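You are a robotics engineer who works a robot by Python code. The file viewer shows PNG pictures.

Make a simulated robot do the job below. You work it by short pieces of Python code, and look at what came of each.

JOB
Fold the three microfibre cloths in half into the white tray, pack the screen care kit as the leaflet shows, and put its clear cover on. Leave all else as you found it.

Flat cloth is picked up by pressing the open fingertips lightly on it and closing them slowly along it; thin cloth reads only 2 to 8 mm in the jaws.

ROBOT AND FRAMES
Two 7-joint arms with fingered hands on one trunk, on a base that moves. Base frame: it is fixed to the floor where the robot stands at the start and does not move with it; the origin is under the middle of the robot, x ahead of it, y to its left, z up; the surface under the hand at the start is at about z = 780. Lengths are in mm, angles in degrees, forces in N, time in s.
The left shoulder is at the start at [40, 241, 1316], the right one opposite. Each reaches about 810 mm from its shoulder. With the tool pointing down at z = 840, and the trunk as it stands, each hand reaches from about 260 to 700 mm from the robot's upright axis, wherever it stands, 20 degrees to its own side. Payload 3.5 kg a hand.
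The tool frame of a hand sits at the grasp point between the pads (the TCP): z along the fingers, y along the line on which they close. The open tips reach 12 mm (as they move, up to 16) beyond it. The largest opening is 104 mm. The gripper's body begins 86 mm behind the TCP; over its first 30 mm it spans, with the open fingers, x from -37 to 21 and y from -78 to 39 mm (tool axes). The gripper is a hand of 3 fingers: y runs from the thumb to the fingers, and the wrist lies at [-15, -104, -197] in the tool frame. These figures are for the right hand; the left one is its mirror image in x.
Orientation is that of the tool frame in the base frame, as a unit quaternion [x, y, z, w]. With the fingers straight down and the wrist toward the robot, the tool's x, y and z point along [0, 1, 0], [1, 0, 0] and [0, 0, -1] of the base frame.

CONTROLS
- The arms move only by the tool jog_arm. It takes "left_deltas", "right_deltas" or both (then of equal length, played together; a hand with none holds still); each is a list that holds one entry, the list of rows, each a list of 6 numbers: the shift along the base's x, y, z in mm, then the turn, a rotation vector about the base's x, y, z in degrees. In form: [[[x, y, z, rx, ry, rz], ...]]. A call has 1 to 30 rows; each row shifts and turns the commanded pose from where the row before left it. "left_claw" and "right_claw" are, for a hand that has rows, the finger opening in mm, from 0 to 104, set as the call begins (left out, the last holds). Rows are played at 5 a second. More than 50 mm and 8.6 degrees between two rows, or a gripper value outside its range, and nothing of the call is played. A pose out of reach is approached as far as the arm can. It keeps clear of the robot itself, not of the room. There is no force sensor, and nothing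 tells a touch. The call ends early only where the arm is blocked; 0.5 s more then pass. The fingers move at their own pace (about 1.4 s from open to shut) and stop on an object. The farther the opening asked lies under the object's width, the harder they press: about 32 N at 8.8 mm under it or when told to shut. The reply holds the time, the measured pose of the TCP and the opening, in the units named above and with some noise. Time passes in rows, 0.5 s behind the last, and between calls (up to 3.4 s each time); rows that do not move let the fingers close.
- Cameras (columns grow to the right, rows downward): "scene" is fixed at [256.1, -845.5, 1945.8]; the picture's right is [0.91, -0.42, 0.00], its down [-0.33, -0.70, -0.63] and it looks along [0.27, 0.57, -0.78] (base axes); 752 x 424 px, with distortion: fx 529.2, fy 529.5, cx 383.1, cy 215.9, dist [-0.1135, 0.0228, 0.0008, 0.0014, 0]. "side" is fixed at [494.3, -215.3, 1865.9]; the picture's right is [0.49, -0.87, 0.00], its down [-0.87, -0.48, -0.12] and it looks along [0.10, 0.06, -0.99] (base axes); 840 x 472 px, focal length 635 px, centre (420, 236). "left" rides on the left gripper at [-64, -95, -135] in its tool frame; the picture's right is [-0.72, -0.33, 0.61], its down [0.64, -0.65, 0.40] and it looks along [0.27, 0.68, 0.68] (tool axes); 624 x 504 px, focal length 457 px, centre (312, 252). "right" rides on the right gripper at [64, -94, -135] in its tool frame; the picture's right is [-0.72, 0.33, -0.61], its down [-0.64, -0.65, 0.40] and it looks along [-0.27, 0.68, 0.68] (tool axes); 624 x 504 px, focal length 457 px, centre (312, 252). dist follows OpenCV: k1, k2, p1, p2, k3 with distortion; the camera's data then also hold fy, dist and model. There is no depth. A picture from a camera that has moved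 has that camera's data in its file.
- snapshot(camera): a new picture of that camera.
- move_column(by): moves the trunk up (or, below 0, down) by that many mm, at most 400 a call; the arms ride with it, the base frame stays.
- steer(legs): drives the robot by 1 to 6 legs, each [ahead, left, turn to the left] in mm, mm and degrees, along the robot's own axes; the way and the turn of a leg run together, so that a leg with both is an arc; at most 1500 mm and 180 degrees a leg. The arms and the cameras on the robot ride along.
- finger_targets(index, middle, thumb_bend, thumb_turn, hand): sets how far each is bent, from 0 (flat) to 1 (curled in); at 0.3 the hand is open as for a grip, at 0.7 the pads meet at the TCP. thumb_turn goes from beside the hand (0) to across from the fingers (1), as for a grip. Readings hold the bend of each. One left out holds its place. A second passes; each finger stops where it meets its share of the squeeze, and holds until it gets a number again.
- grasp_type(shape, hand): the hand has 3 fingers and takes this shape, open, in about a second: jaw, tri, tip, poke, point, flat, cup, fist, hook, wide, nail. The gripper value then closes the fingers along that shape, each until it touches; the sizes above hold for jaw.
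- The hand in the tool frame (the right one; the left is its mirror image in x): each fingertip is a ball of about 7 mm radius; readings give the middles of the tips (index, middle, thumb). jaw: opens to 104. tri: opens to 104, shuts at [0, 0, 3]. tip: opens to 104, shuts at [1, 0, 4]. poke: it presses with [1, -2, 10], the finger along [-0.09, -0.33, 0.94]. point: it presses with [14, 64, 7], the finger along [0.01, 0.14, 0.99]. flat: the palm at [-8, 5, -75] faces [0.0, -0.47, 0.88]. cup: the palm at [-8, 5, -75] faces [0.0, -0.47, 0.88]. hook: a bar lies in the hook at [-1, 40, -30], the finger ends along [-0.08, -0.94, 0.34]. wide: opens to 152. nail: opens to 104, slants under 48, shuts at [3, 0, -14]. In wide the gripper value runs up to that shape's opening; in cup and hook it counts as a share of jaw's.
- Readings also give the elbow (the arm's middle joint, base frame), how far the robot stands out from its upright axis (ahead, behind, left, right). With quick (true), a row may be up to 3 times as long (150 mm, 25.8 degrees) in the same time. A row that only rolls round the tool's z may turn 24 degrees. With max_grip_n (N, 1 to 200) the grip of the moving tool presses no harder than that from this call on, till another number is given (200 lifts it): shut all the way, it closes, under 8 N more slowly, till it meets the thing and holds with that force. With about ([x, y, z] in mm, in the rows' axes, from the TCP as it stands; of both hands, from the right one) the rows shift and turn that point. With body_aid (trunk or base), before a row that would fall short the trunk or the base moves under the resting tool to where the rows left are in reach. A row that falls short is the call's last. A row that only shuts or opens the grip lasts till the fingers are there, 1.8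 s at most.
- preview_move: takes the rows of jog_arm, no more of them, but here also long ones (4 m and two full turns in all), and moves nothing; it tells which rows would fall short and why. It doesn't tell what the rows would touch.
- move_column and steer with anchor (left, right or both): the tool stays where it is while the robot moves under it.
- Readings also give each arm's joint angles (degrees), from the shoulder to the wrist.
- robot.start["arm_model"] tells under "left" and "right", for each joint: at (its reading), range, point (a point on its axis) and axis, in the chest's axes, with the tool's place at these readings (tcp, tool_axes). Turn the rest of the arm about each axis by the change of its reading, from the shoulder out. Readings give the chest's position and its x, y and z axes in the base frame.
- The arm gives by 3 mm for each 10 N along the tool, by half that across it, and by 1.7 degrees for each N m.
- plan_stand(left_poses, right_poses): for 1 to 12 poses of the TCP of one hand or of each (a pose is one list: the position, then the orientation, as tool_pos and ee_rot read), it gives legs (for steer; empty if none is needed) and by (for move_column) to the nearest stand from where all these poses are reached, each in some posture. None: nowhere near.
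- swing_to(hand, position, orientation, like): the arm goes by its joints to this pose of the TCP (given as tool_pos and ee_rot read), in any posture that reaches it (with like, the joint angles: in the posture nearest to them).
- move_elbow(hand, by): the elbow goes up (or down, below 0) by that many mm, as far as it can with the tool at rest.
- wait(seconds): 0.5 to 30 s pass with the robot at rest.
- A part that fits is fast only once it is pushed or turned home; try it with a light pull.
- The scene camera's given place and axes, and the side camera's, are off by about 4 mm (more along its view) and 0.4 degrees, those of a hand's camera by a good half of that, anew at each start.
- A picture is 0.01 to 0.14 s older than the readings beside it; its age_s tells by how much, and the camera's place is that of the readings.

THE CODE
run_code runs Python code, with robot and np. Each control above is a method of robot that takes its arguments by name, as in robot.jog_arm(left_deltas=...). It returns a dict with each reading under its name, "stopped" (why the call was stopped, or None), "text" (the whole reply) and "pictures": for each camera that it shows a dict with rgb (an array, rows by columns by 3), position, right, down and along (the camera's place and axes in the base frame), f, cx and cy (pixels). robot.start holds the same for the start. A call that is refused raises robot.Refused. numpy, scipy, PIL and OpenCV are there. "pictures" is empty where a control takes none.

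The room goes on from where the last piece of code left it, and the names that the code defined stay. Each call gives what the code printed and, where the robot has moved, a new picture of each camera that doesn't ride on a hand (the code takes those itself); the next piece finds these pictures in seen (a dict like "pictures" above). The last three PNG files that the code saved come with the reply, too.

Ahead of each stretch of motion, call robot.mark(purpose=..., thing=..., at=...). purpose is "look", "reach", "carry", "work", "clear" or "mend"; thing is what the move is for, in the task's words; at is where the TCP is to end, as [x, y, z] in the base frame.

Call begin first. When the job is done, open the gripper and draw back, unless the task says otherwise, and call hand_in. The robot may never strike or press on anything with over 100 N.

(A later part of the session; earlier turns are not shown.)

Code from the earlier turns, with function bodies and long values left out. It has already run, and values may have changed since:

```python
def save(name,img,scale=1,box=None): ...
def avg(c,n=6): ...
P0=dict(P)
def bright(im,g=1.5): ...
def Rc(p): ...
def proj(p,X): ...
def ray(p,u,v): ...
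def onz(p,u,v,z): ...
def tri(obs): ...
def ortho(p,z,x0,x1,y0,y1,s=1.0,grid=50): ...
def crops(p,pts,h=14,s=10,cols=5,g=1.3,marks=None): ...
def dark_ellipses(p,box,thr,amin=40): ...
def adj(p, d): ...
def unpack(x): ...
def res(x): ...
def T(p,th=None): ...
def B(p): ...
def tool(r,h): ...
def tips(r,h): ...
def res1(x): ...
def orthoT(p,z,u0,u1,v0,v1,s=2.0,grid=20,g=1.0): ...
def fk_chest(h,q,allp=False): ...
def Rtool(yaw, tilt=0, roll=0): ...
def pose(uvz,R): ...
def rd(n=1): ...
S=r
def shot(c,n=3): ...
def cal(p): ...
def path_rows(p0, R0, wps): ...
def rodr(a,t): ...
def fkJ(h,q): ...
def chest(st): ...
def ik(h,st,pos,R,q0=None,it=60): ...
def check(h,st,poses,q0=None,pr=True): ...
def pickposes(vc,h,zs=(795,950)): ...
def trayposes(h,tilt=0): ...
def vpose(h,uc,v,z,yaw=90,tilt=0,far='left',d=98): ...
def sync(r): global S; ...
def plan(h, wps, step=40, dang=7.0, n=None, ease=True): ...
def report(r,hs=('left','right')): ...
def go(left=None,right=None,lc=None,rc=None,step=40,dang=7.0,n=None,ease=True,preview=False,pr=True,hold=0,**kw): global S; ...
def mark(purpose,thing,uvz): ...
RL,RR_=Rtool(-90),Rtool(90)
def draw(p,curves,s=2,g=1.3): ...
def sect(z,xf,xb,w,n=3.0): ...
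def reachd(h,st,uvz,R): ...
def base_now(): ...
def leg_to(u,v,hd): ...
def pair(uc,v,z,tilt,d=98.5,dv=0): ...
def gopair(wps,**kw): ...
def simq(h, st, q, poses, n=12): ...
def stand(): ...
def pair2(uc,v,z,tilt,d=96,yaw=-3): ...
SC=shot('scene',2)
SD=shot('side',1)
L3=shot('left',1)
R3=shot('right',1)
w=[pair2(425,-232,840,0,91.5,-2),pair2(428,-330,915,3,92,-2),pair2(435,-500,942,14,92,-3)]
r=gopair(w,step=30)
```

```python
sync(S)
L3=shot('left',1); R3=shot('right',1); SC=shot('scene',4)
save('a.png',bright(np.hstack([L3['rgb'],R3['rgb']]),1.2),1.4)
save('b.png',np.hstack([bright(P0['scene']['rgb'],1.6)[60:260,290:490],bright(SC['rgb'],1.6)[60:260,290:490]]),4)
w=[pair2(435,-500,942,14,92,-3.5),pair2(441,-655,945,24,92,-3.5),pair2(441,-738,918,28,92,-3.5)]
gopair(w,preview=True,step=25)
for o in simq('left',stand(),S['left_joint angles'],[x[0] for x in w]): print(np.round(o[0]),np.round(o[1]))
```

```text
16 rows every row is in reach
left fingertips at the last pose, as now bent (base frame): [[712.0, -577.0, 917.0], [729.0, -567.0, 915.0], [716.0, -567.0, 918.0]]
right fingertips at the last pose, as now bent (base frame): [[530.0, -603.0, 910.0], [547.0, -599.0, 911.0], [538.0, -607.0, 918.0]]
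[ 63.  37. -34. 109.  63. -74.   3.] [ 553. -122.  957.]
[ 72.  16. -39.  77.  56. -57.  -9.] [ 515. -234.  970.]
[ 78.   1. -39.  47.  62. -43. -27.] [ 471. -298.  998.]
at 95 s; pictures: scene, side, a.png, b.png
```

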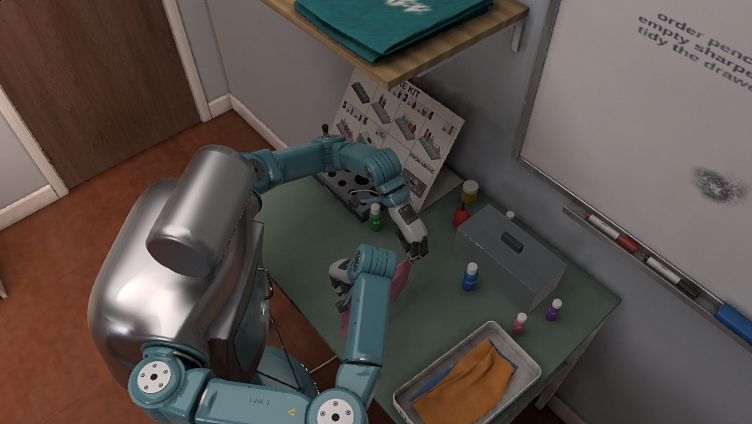

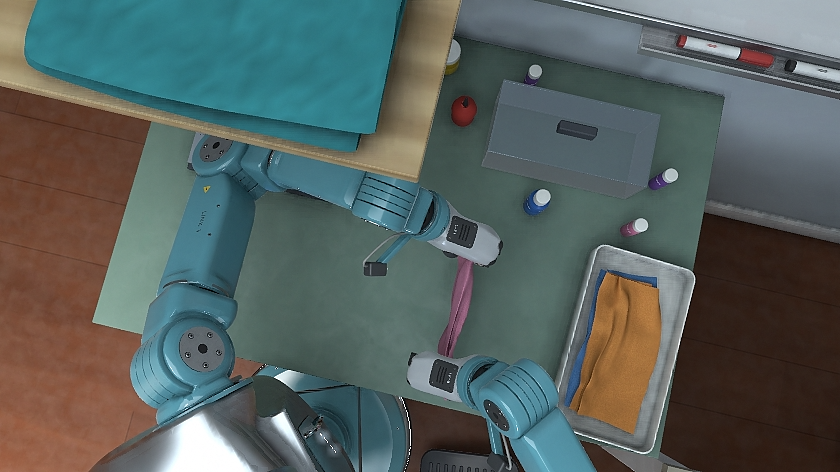

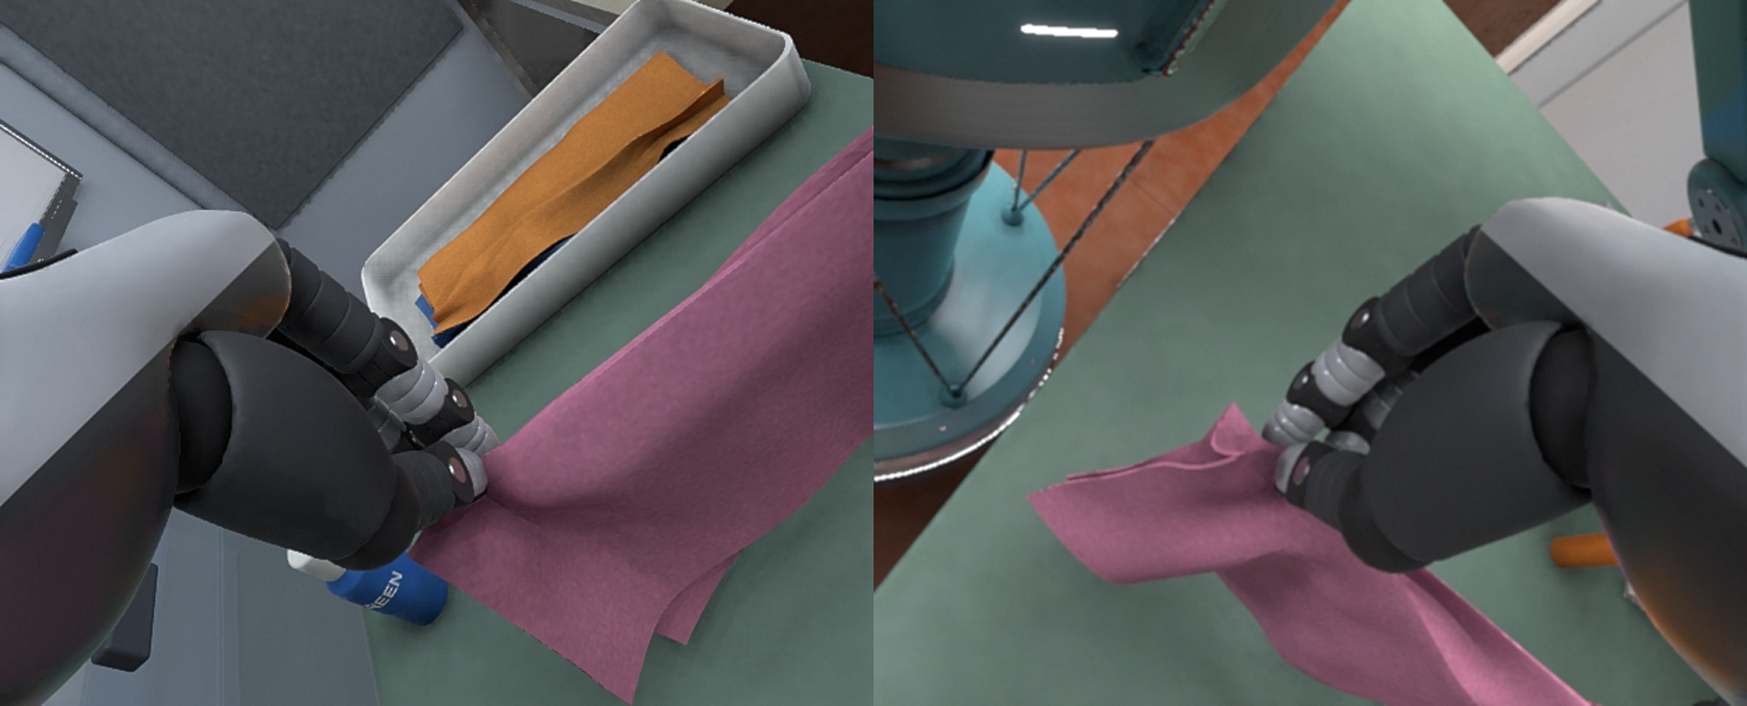

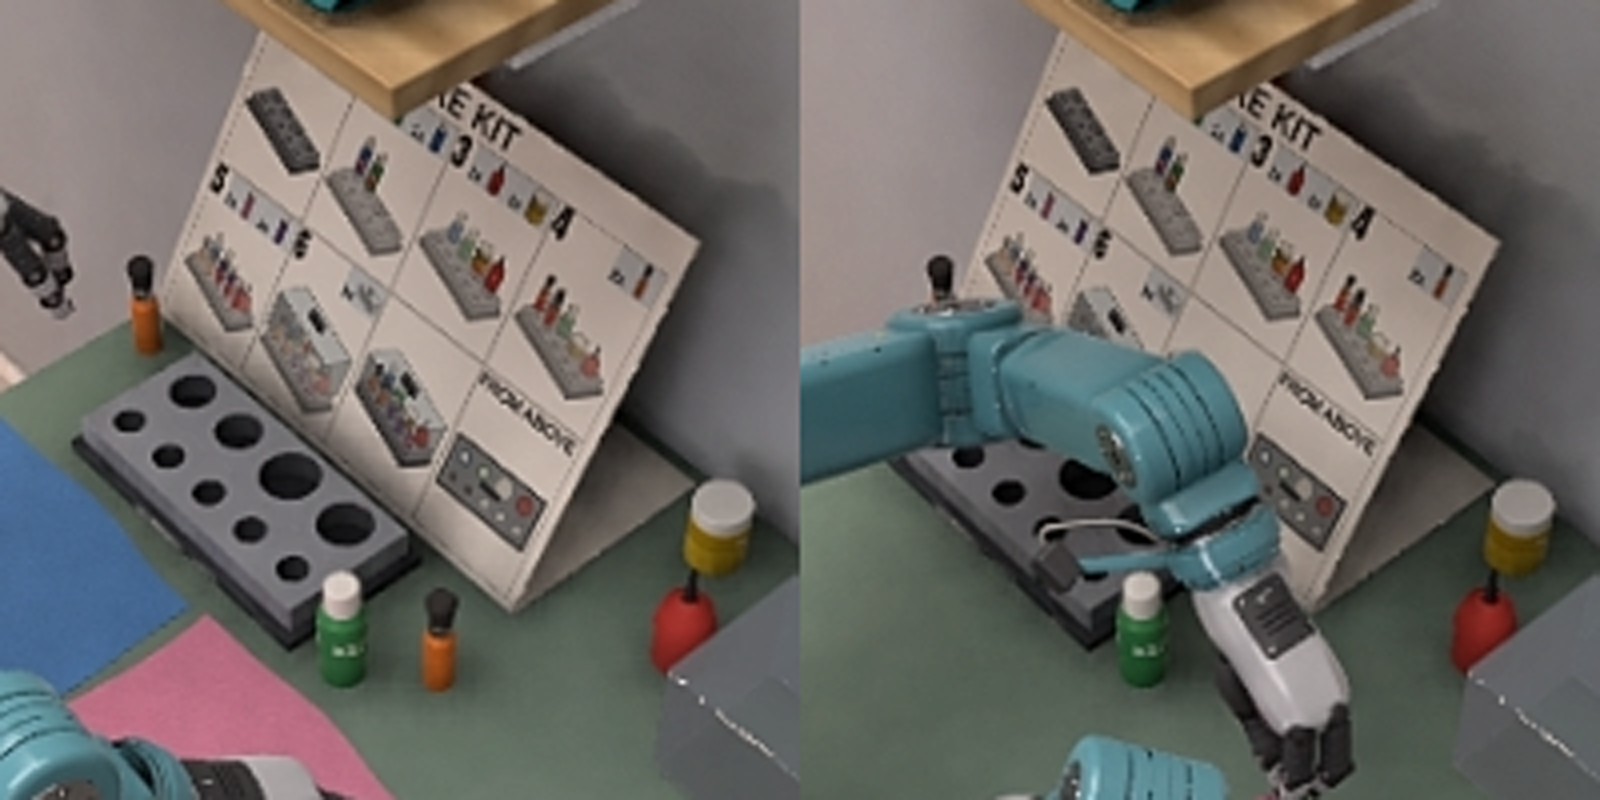

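```python
mark('carry','pink microfibre cloth',[533,-744,920])
w=[pair2(435,-500,948,14,92,-3.5),pair2(441,-655,952,24,92,-3.5),pair2(441,-736,925,28,92,-3.5)]
r=gopair(w,step=25,pr=False)
mark('work','pink microfibre cloth',[533,-650,818])
r=gopair([pair2(441,-700,872,24,92,-3.5),pair2(441,-646,819,12,92,-3.5)],step=18)
L3=shot('left',1); R3=shot('right',1); SD=shot('side',2)
save('a.png',bright(np.hstack([L3['rgb'],R3['rgb']]),1.2),1.4)
save('b.png',orthoT(cal(SD),795,270,630,-820,-560,2.5,grid=50,g=1.2))
```

```text
left at [ 532.4 -652.   820.8] off [-0.4 -0.4  1.8] ang [-0.2 -0.1  0.2] w 0.0 q [ 67  13 -44  69  52 -56 -12] elbow [ 501 -238  938]
right at [ 350.4 -640.7  818.2] off [ 1.2 -0.3 -0.8] ang [-0.   0.  -0.4] w 4.4 q [ 92  19 -84  66 105 -87 -88] elbow [  86 -670 1048]
t 101.1 chest z 1103.5 base [  48.1 -172.3] -47.8
at 101 s; pictures: scene, side, a.png, b.png
```

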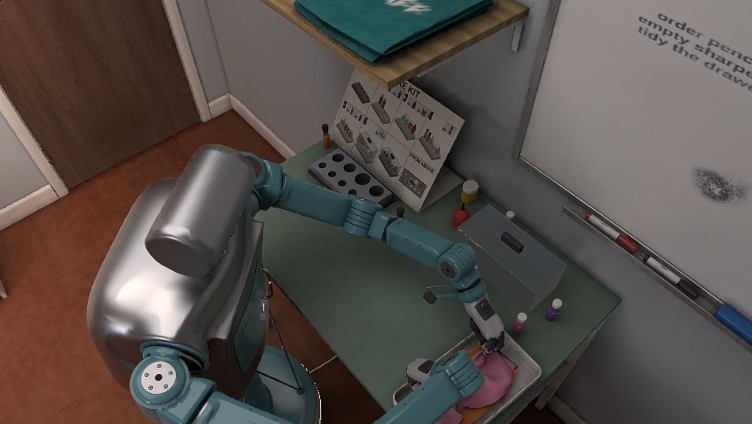

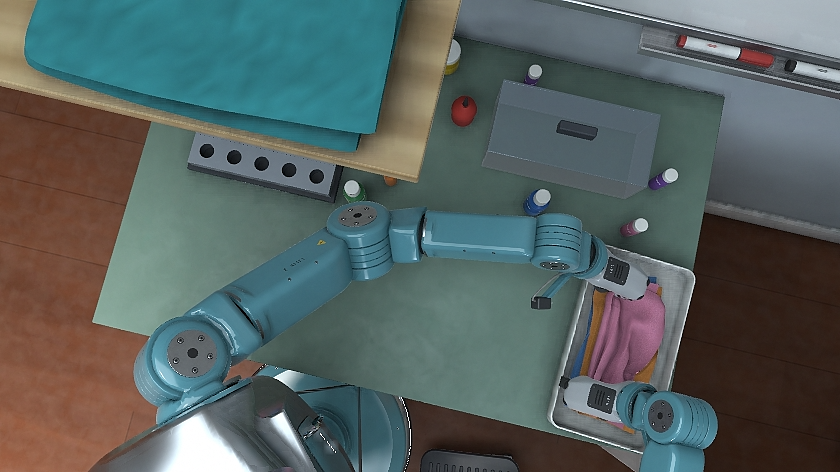

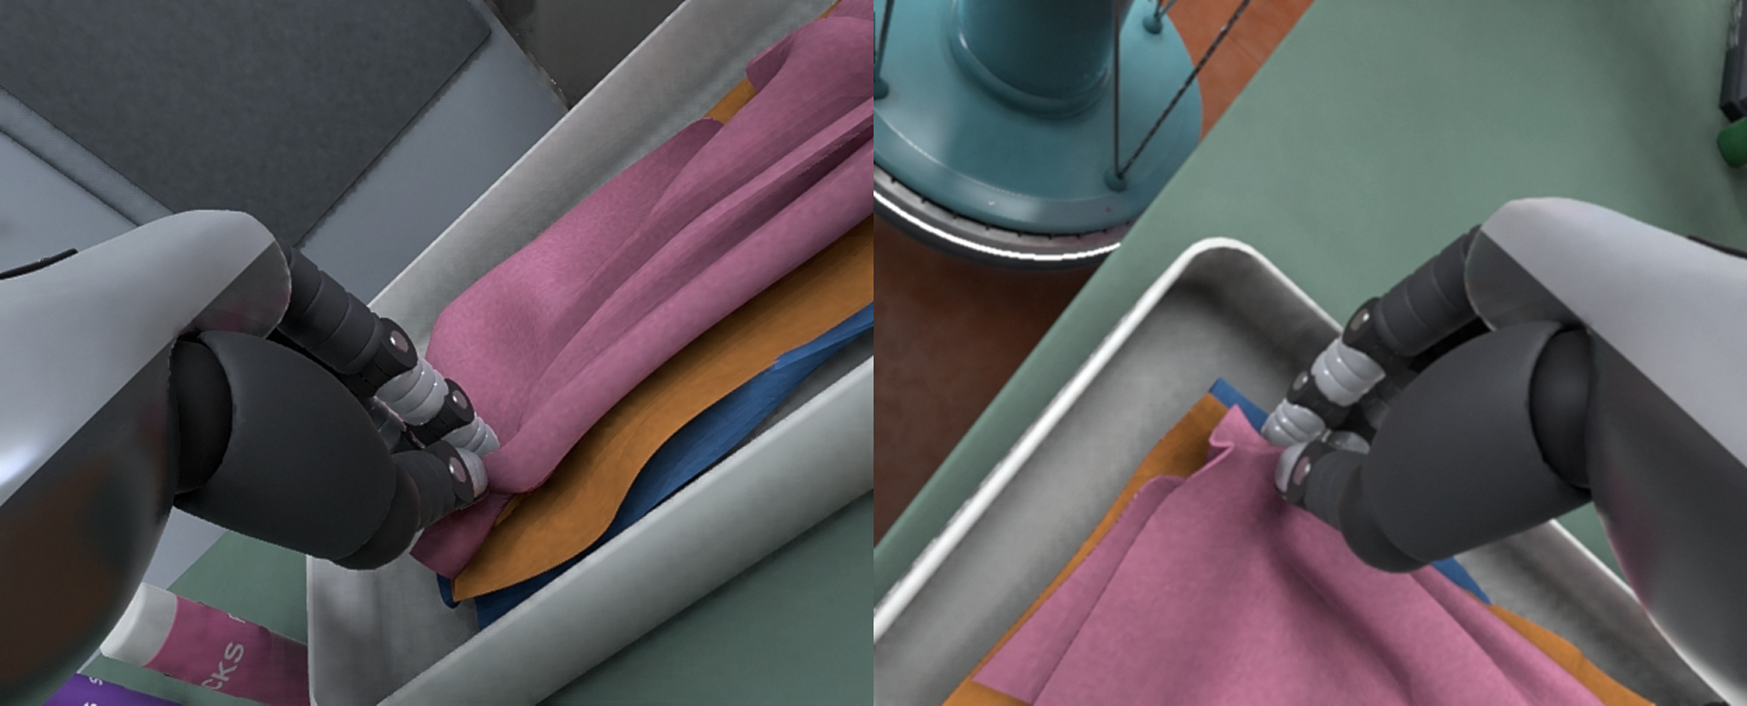

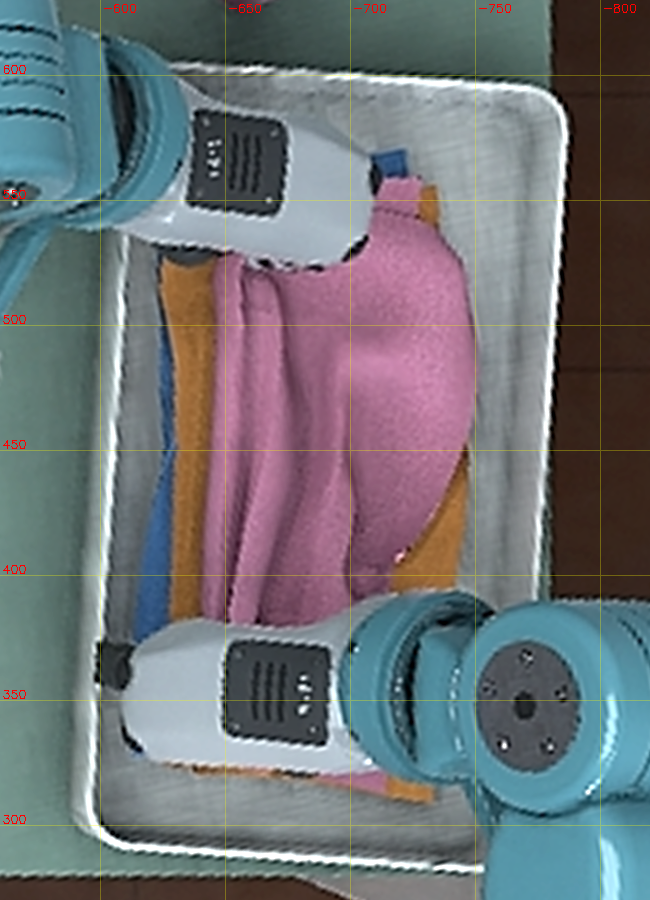

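```python
mark('mend','pink microfibre cloth',[533,-757,945])
w=[pair2(441,-680,890,20,92,-3.5),pair2(441,-705,955,27,92,-3.5),pair2(441,-750,952,31,92,-3.5)]
gopair(w,preview=True,step=22)
r=gopair(w,step=22)
L3=shot('left',1); R3=shot('right',1); SC=shot('scene',2)
save('a.png',bright(np.hstack([L3['rgb'],R3['rgb']]),1.2),1.4)
save('b.png',bright(SC['rgb'],1.6)[280:424,400:580],6)
```

```text
11 rows every row is in reach
left fingertips at the last pose, as now bent (base frame): [[716.0, -588.0, 951.0], [732.0, -579.0, 949.0], [720.0, -579.0, 952.0]]
right fingertips at the last pose, as now bent (base frame): [[534.0, -615.0, 944.0], [550.0, -611.0, 945.0], [542.0, -618.0, 953.0]]
left at [ 532.7 -756.3  952.8] off [-0.2 -0.7  0.8] ang [ 0.1 -0.1 -0.1] w 0.0 q [ 80   1 -37  50  59 -44 -24] elbow [ 479 -309 1003]
right at [ 350.5 -744.1  951.9] off [ 1.3  0.3 -0.1] ang [-0.3  0.1  0. ] w 4.3 q [110  16 -87  55  99 -98 -94] elbow [  99 -664 1136]
t 103.8 chest z 1103.6 base [  48.1 -172.2] -47.8
at 105 s; pictures: scene, side, a.png, b.png
```

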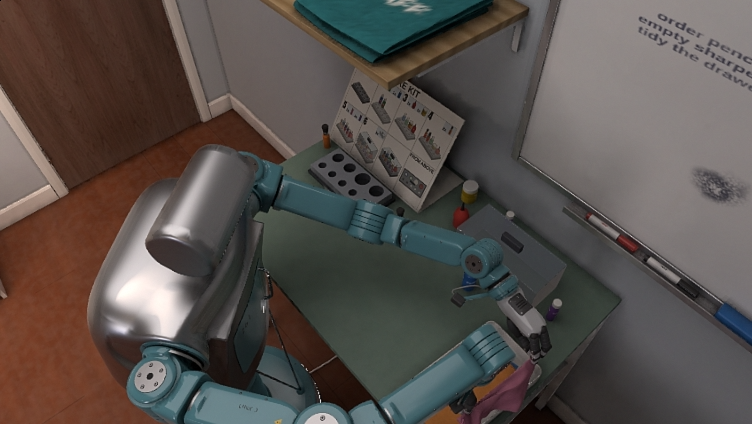

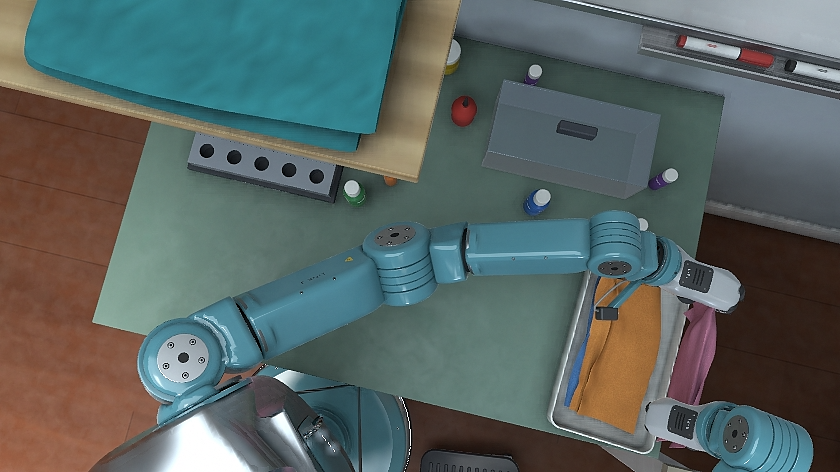

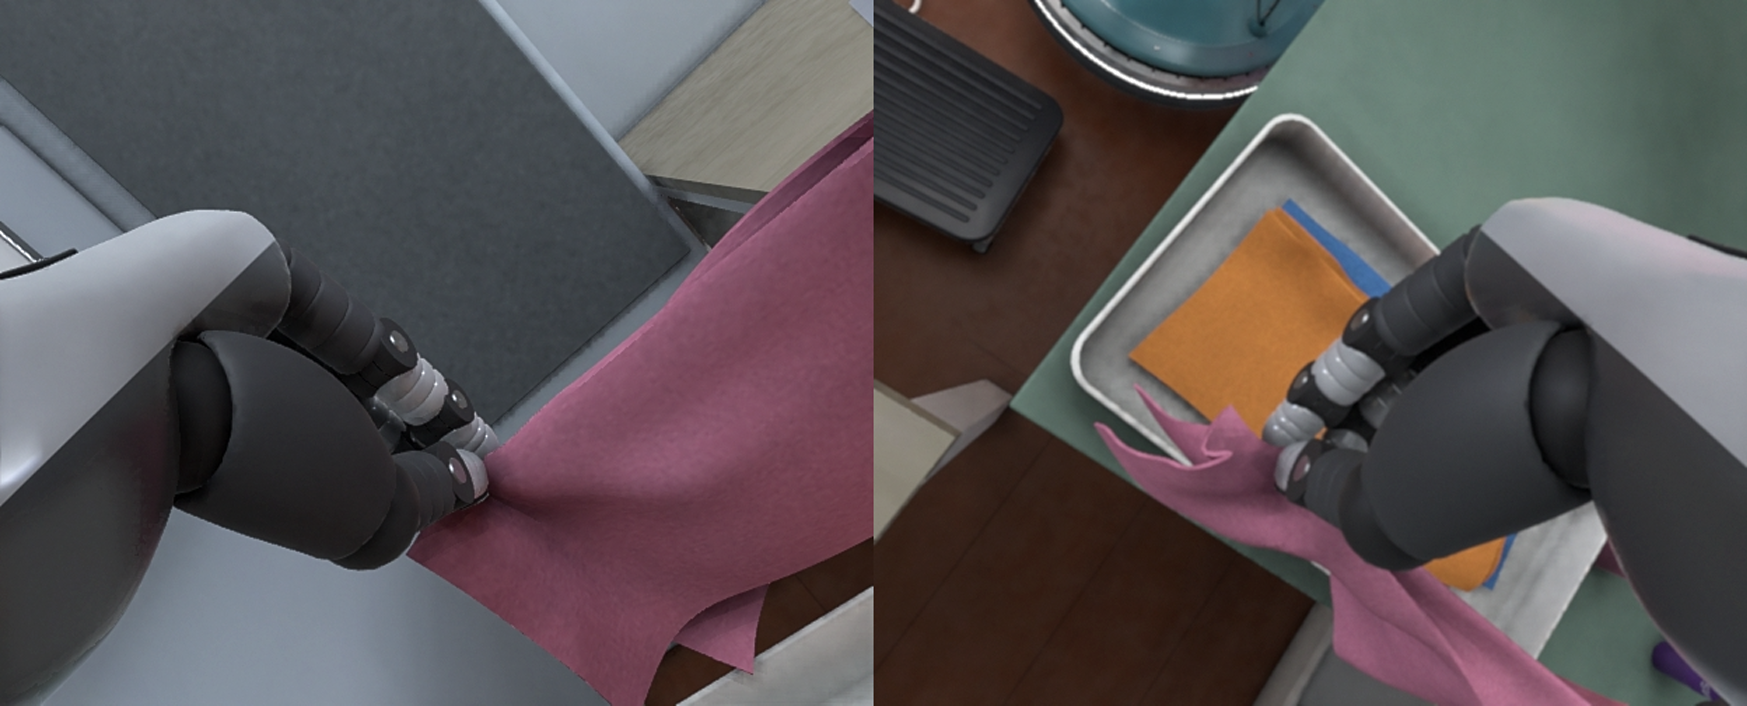

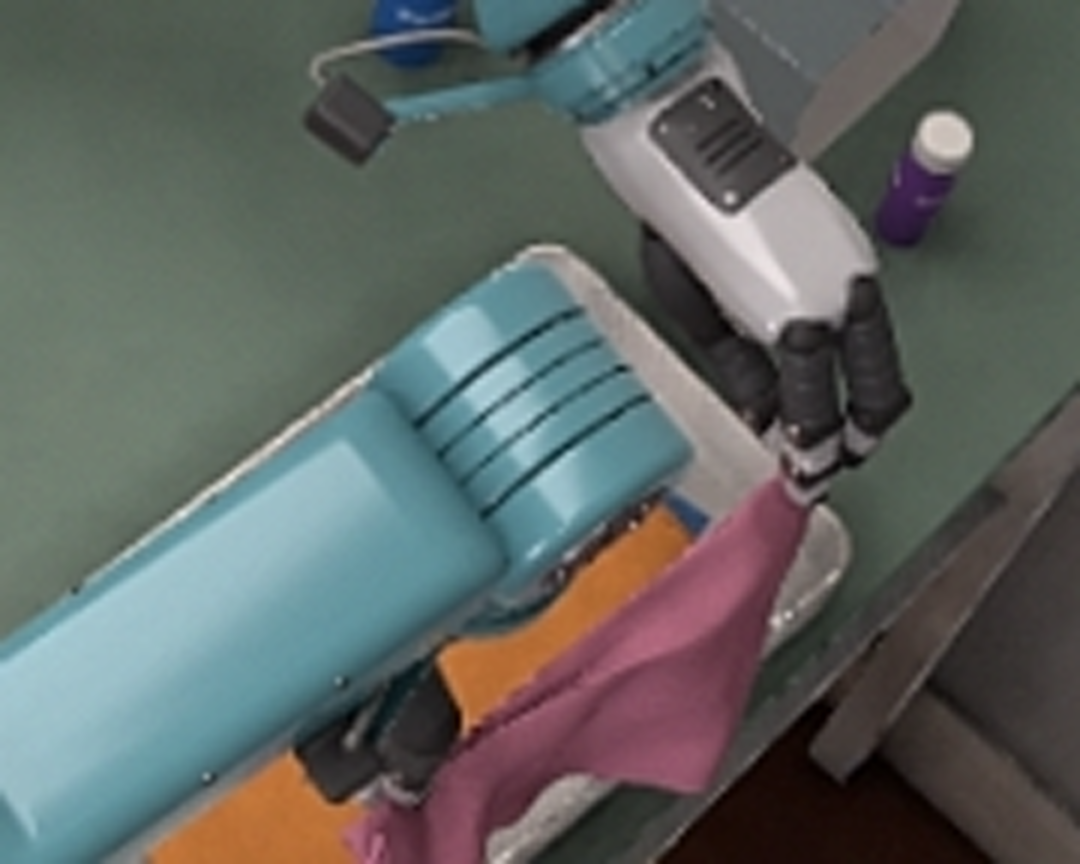

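```python
mark('work','pink microfibre cloth',[533,-648,820])
r=gopair([pair2(441,-744,926,30,92.5,-3.5),pair2(441,-698,868,24,93,-3.5),pair2(441,-642,821,12,93,-3.5)],step=17)
L3=shot('left',1); R3=shot('right',1); SD=shot('side',2)
save('a.png',bright(np.hstack([L3['rgb'],R3['rgb']]),1.2),1.4)
save('b.png',orthoT(cal(SD),795,270,630,-820,-560,2.5,grid=50,g=1.2))
```

```text
left at [ 533.  -647.5  822.7] off [-0.9  0.2  1.7] ang [-0.  -0.1 -0. ] w 0.0 q [ 67  14 -44  70  53 -57 -12] elbow [ 505 -237  938]
right at [ 349.4 -637.2  822.8] off [ 1.2 -0.9  1.8] ang [-0.3  0.1 -0.1] w 4.2 q [ 93  19 -84  68 105 -87 -87] elbow [  82 -673 1052]
t 107.6 chest z 1103.5 base [  48.1 -172.3] -47.8
at 108 s; pictures: scene, side, a.png, b.png
```

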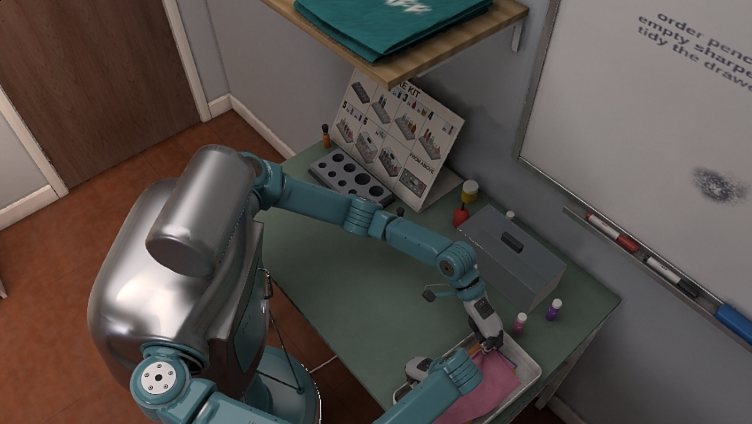

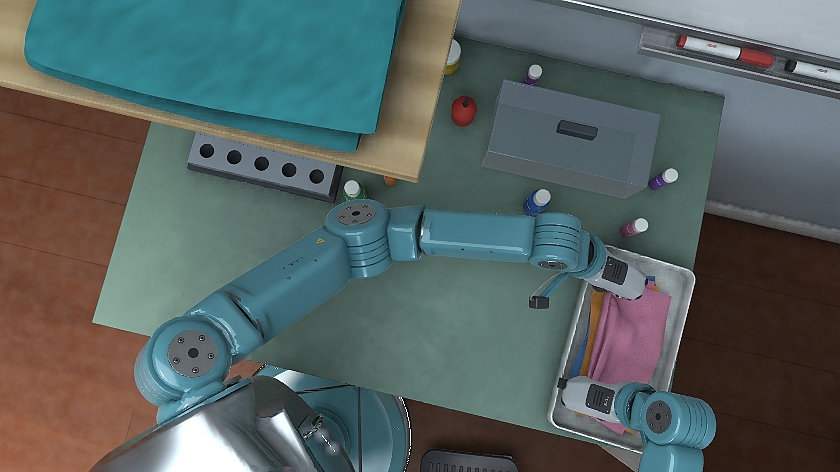

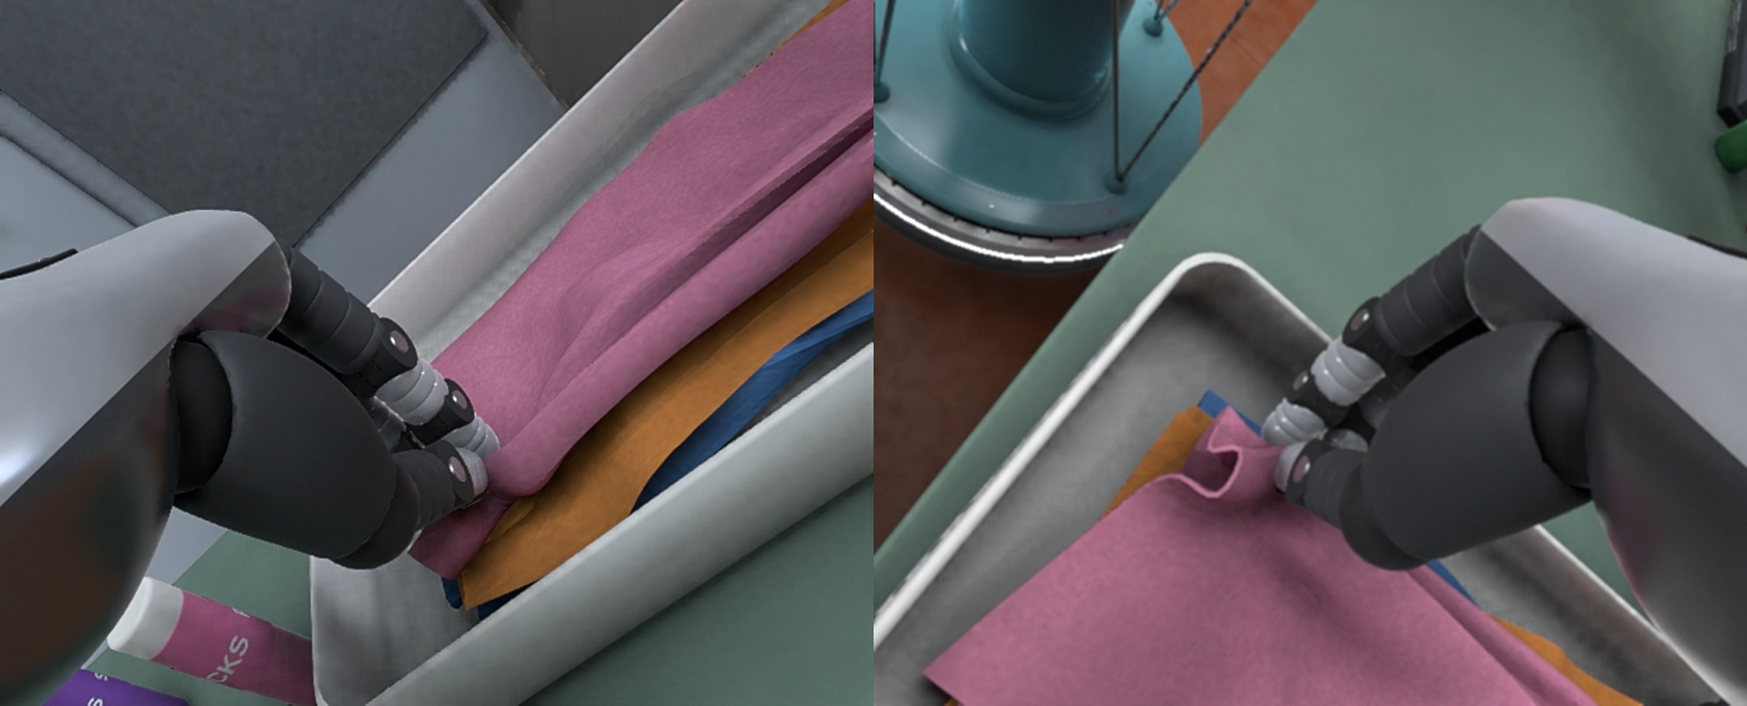

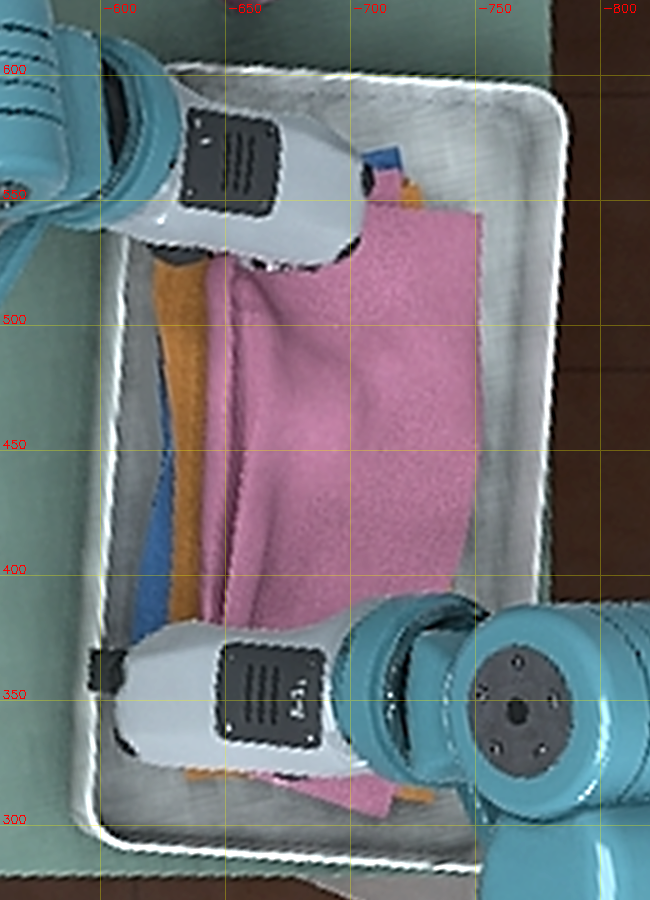

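```python
mark('clear','pink microfibre cloth',[535,-590,890])
r=gopair([pair2(441,-642,820,12,93,-3.5)],n=1,lc=22,rc=22,pr=False)
r=gopair([pair2(441,-637,836,12,93,-3.5),pair2(441,-624,860,12,93,-3.5),pair2(441,-560,895,6,95,-3.5)],step=16)
L3=shot('left',2); SD=shot('side',3); SC=shot('scene',3)
save('a.png',bright(L3['rgb'],1.2),2)
save('b.png',np.hstack([orthoT(cal(SD),795,270,630,-820,-560,2.5,grid=50,g=1.2),orthoT(cal(SC),795,270,630,-820,-560,2.5,grid=50,g=1.6)]))
```

```text
left at [ 536.7 -565.6  895.5] off [0.9 0.2 0.5] ang [-0.2 -0.1  0. ] w 23.4 q [ 69  25 -41  92  57 -76  -2] elbow [ 543 -190  960]
right at [ 345.9 -555.   896.4] off [-0.3 -0.8  1.4] ang [ 0.   0.1 -0.4] w 22.0 q [ 97  20 -79  82 112 -88 -72] elbow [  80 -675 1072]
t 111.3 chest z 1103.6 base [  48.1 -172.2] -47.8
at 111 s; pictures: scene, side, a.png, b.png
```

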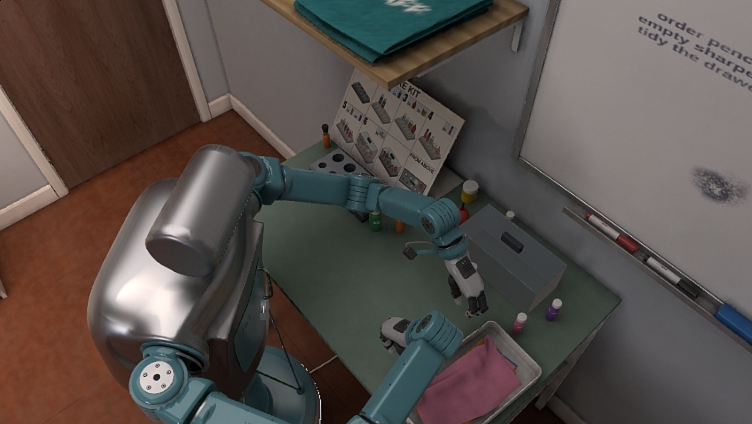

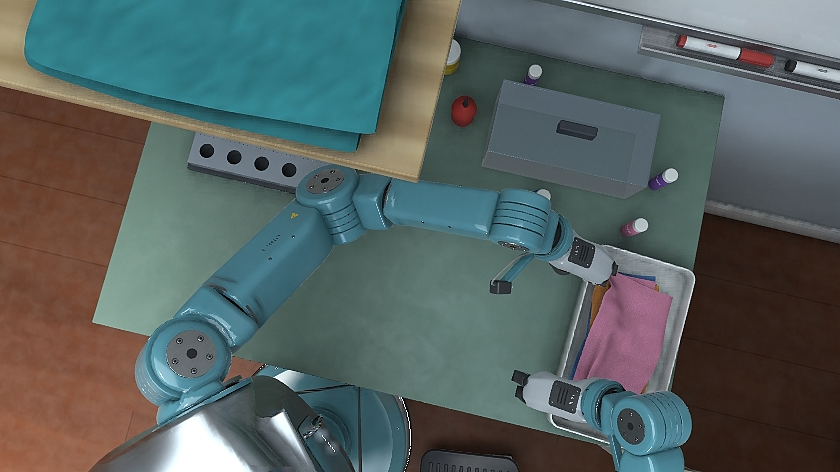

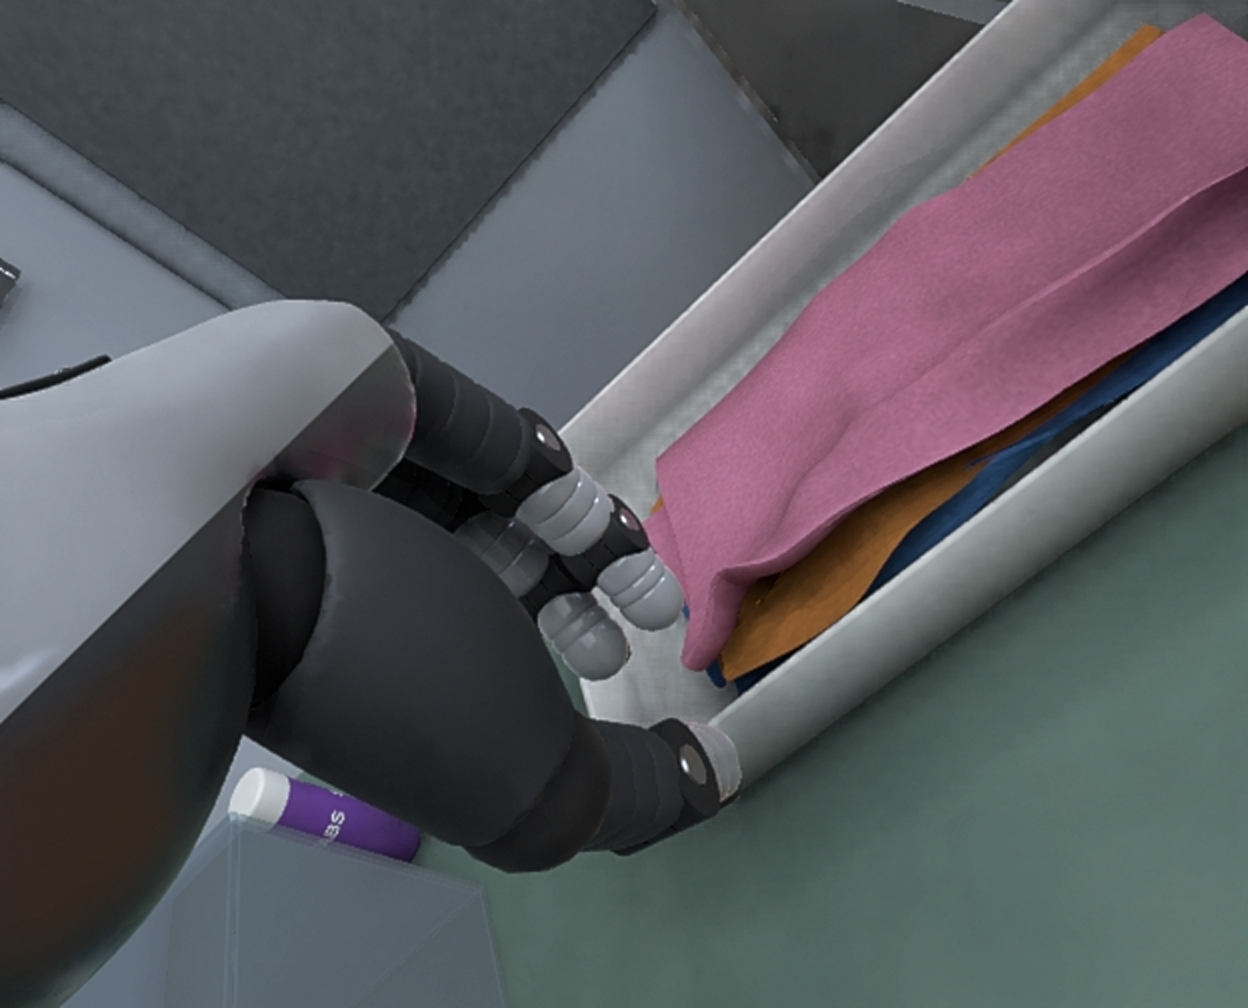

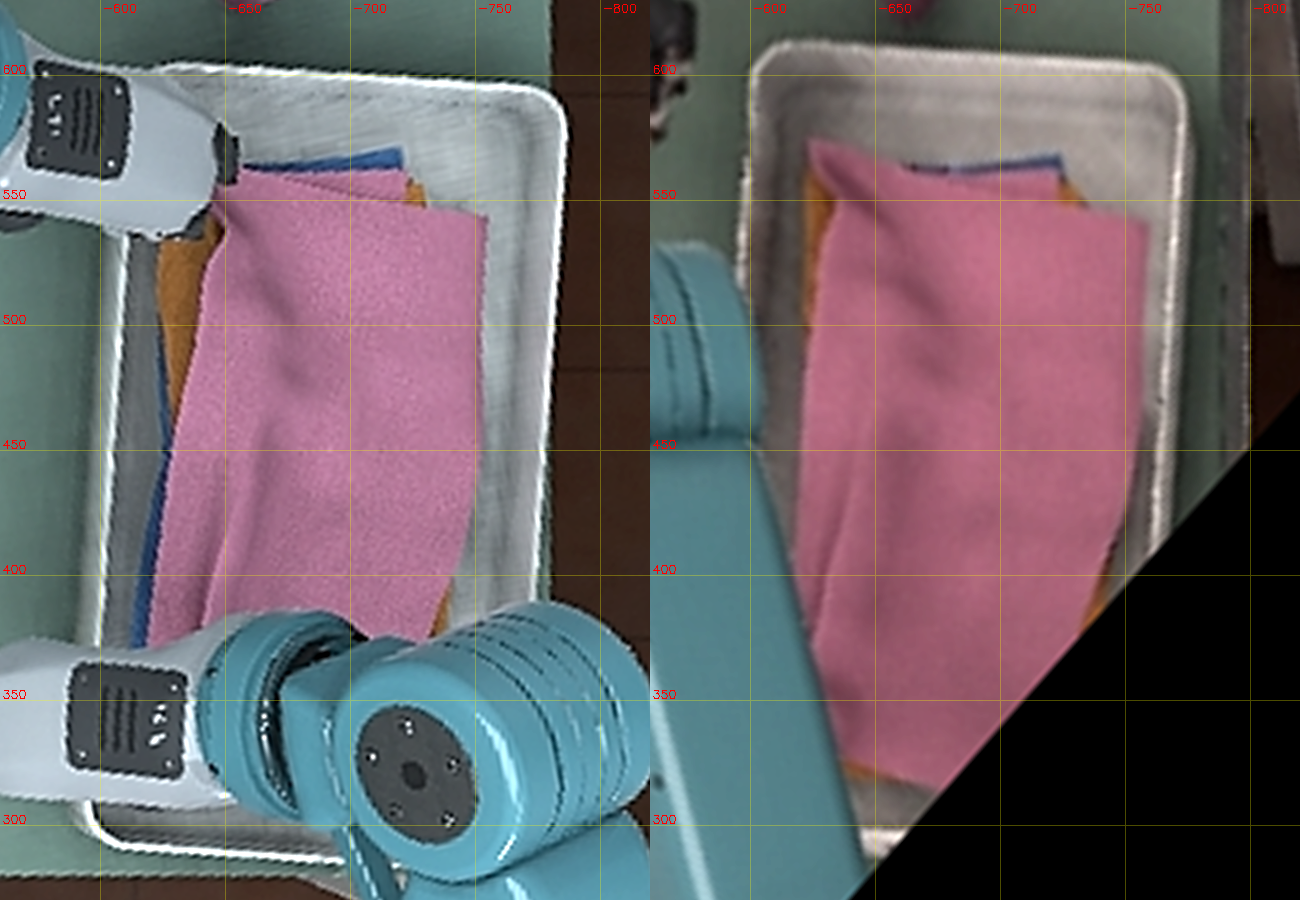

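```python
cS,cD,cL=cal(SC),cal(SD),cal(L3)
def viaortho(p,u,v,z): return (p,*proj(p,B([u,v,z]))[0])
for nm,o in [('fold end',[(cL,347,331),viaortho(cS,573,-624,795)]),('kink',[(cL,360,287.5),viaortho(cS,543,-634,795),viaortho(cD,535,-649,795)]),
  ('top corner',[(cL,328,229),viaortho(cS,540,-759,795),viaortho(cD,543,-754,795)]),('bottom corner',[(cL,321,260),viaortho(cS,562,-723,795),viaortho(cD,562,-722,795)])]:
    Xh,e=tri(o); print(nm,T(Xh),e)
save('a.png',bright(SC['rgb'],1.7)[320:400,450:545],12)
save('b.png',bright(L3['rgb'],1.4)[190:370,290:520],5)
```

```text
fold end [ 558.7 -629.8  820.5] [array([-2.7,  1.1]), array([-0.6,  0.5])]
kink [ 531.4 -640.6  826.7] [array([ 4.2, -0.8]), array([ 0.8, -0.9]), array([0.4, 0.2])]
top corner [ 543.3 -757.7  787.4] [array([-0.4,  1. ]), array([-0.2, -0.1]), array([0.4, 0.4])]
bottom corner [ 560.4 -722.7  796.8] [array([-1.7,  2.3]), array([-0.4,  0. ]), array([0.6, 1. ])]
at 111 s; pictures: a.png, b.png
```

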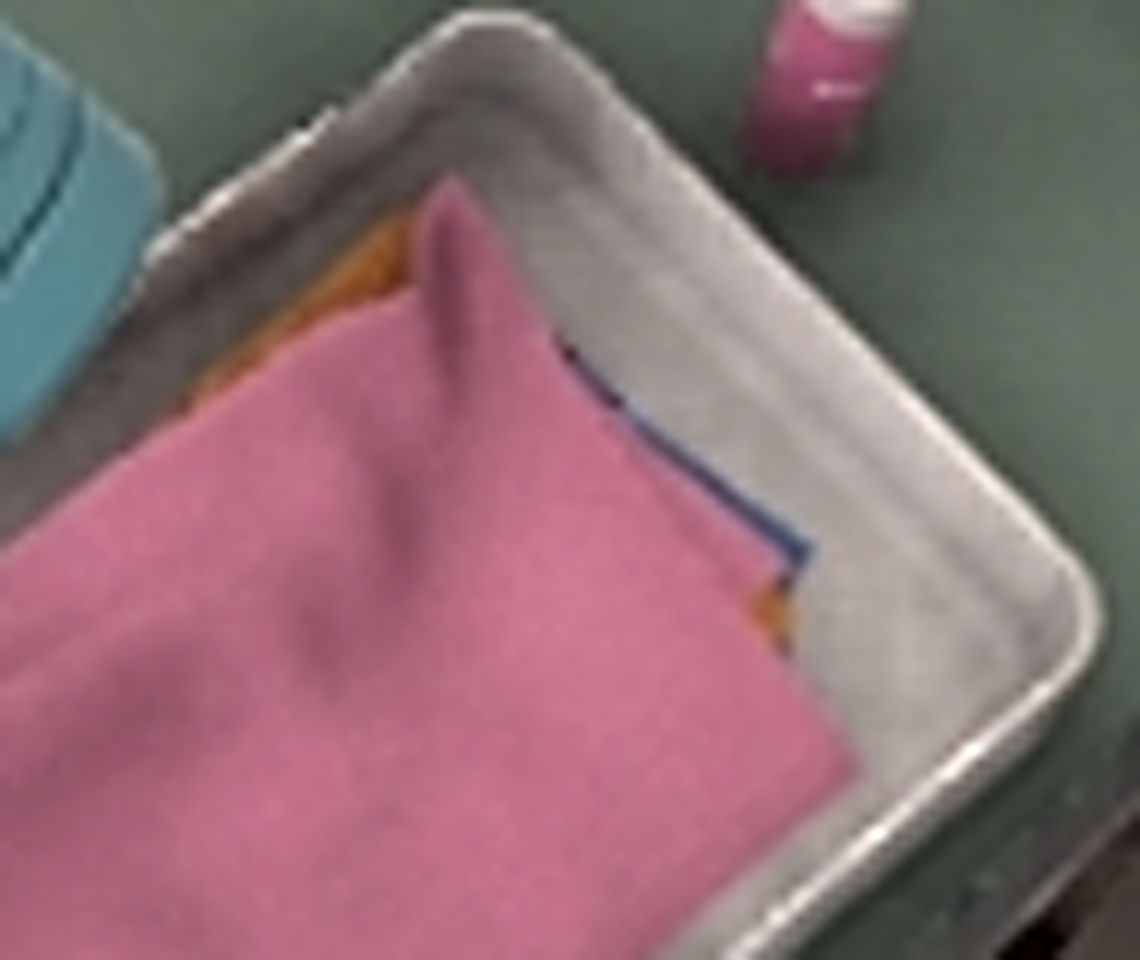

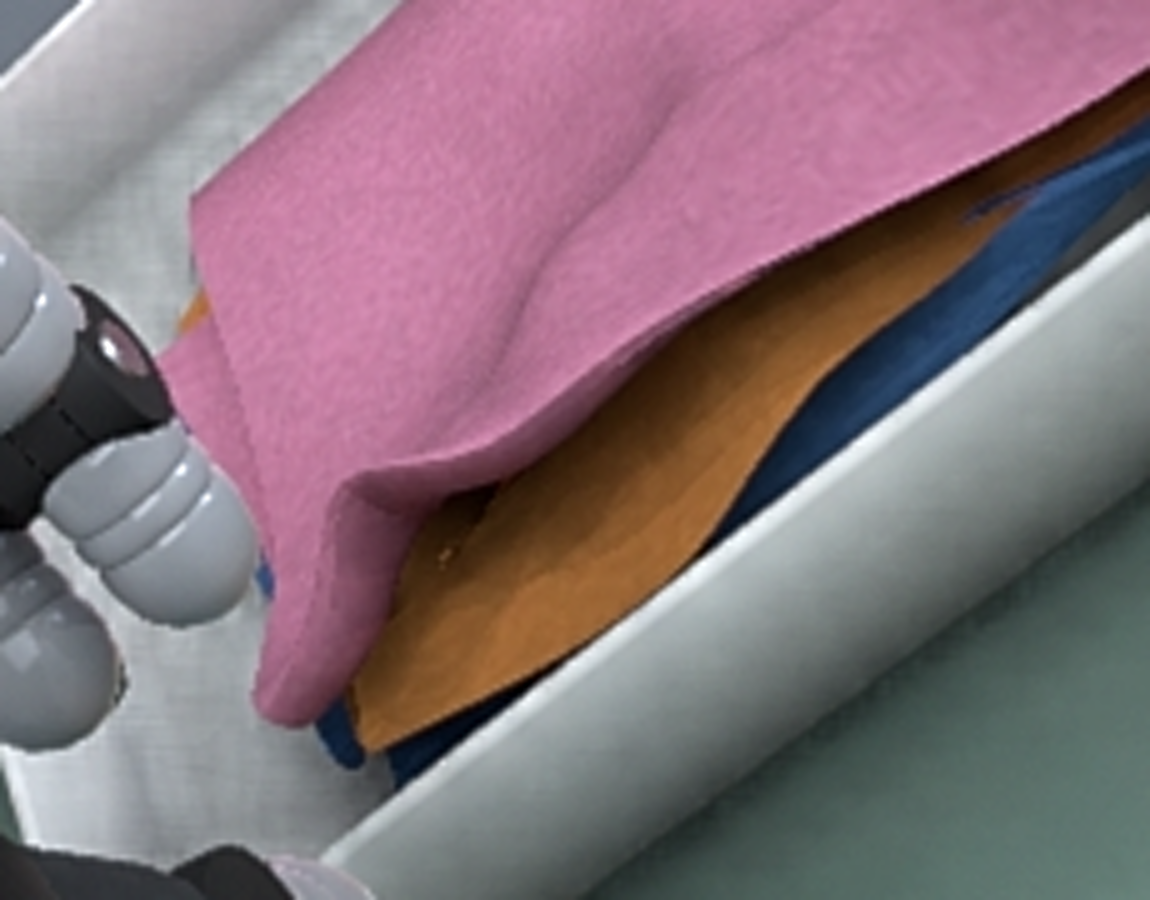

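```python
mark('mend','pink microfibre cloth',[538,-645,822])
r=go(left=[([538,-635,862],Rtool(-92,3)),([538,-646,840],Rtool(-92,2)),([538,-646,821],Rtool(-92,2))],lc=28,step=18)
L3=shot('left',1); SC=shot('scene',2)
save('a.png',bright(L3['rgb'],1.2),2)
save('b.png',bright(SC['rgb'],1.7)[310:400,450:545],10)
```

```text
left at [ 537.8 -646.1  820.8] off [-0.2 -0.1 -0.2] ang [ 0.  -0.2 -0.2] w 27.1 q [ 73   9 -46  62  52 -66 -11] elbow [ 502 -265  968]
t 113.6 chest z 1103.6 base [  48.1 -172.3] -47.8
at 114 s; pictures: scene, side, a.png, b.png
```

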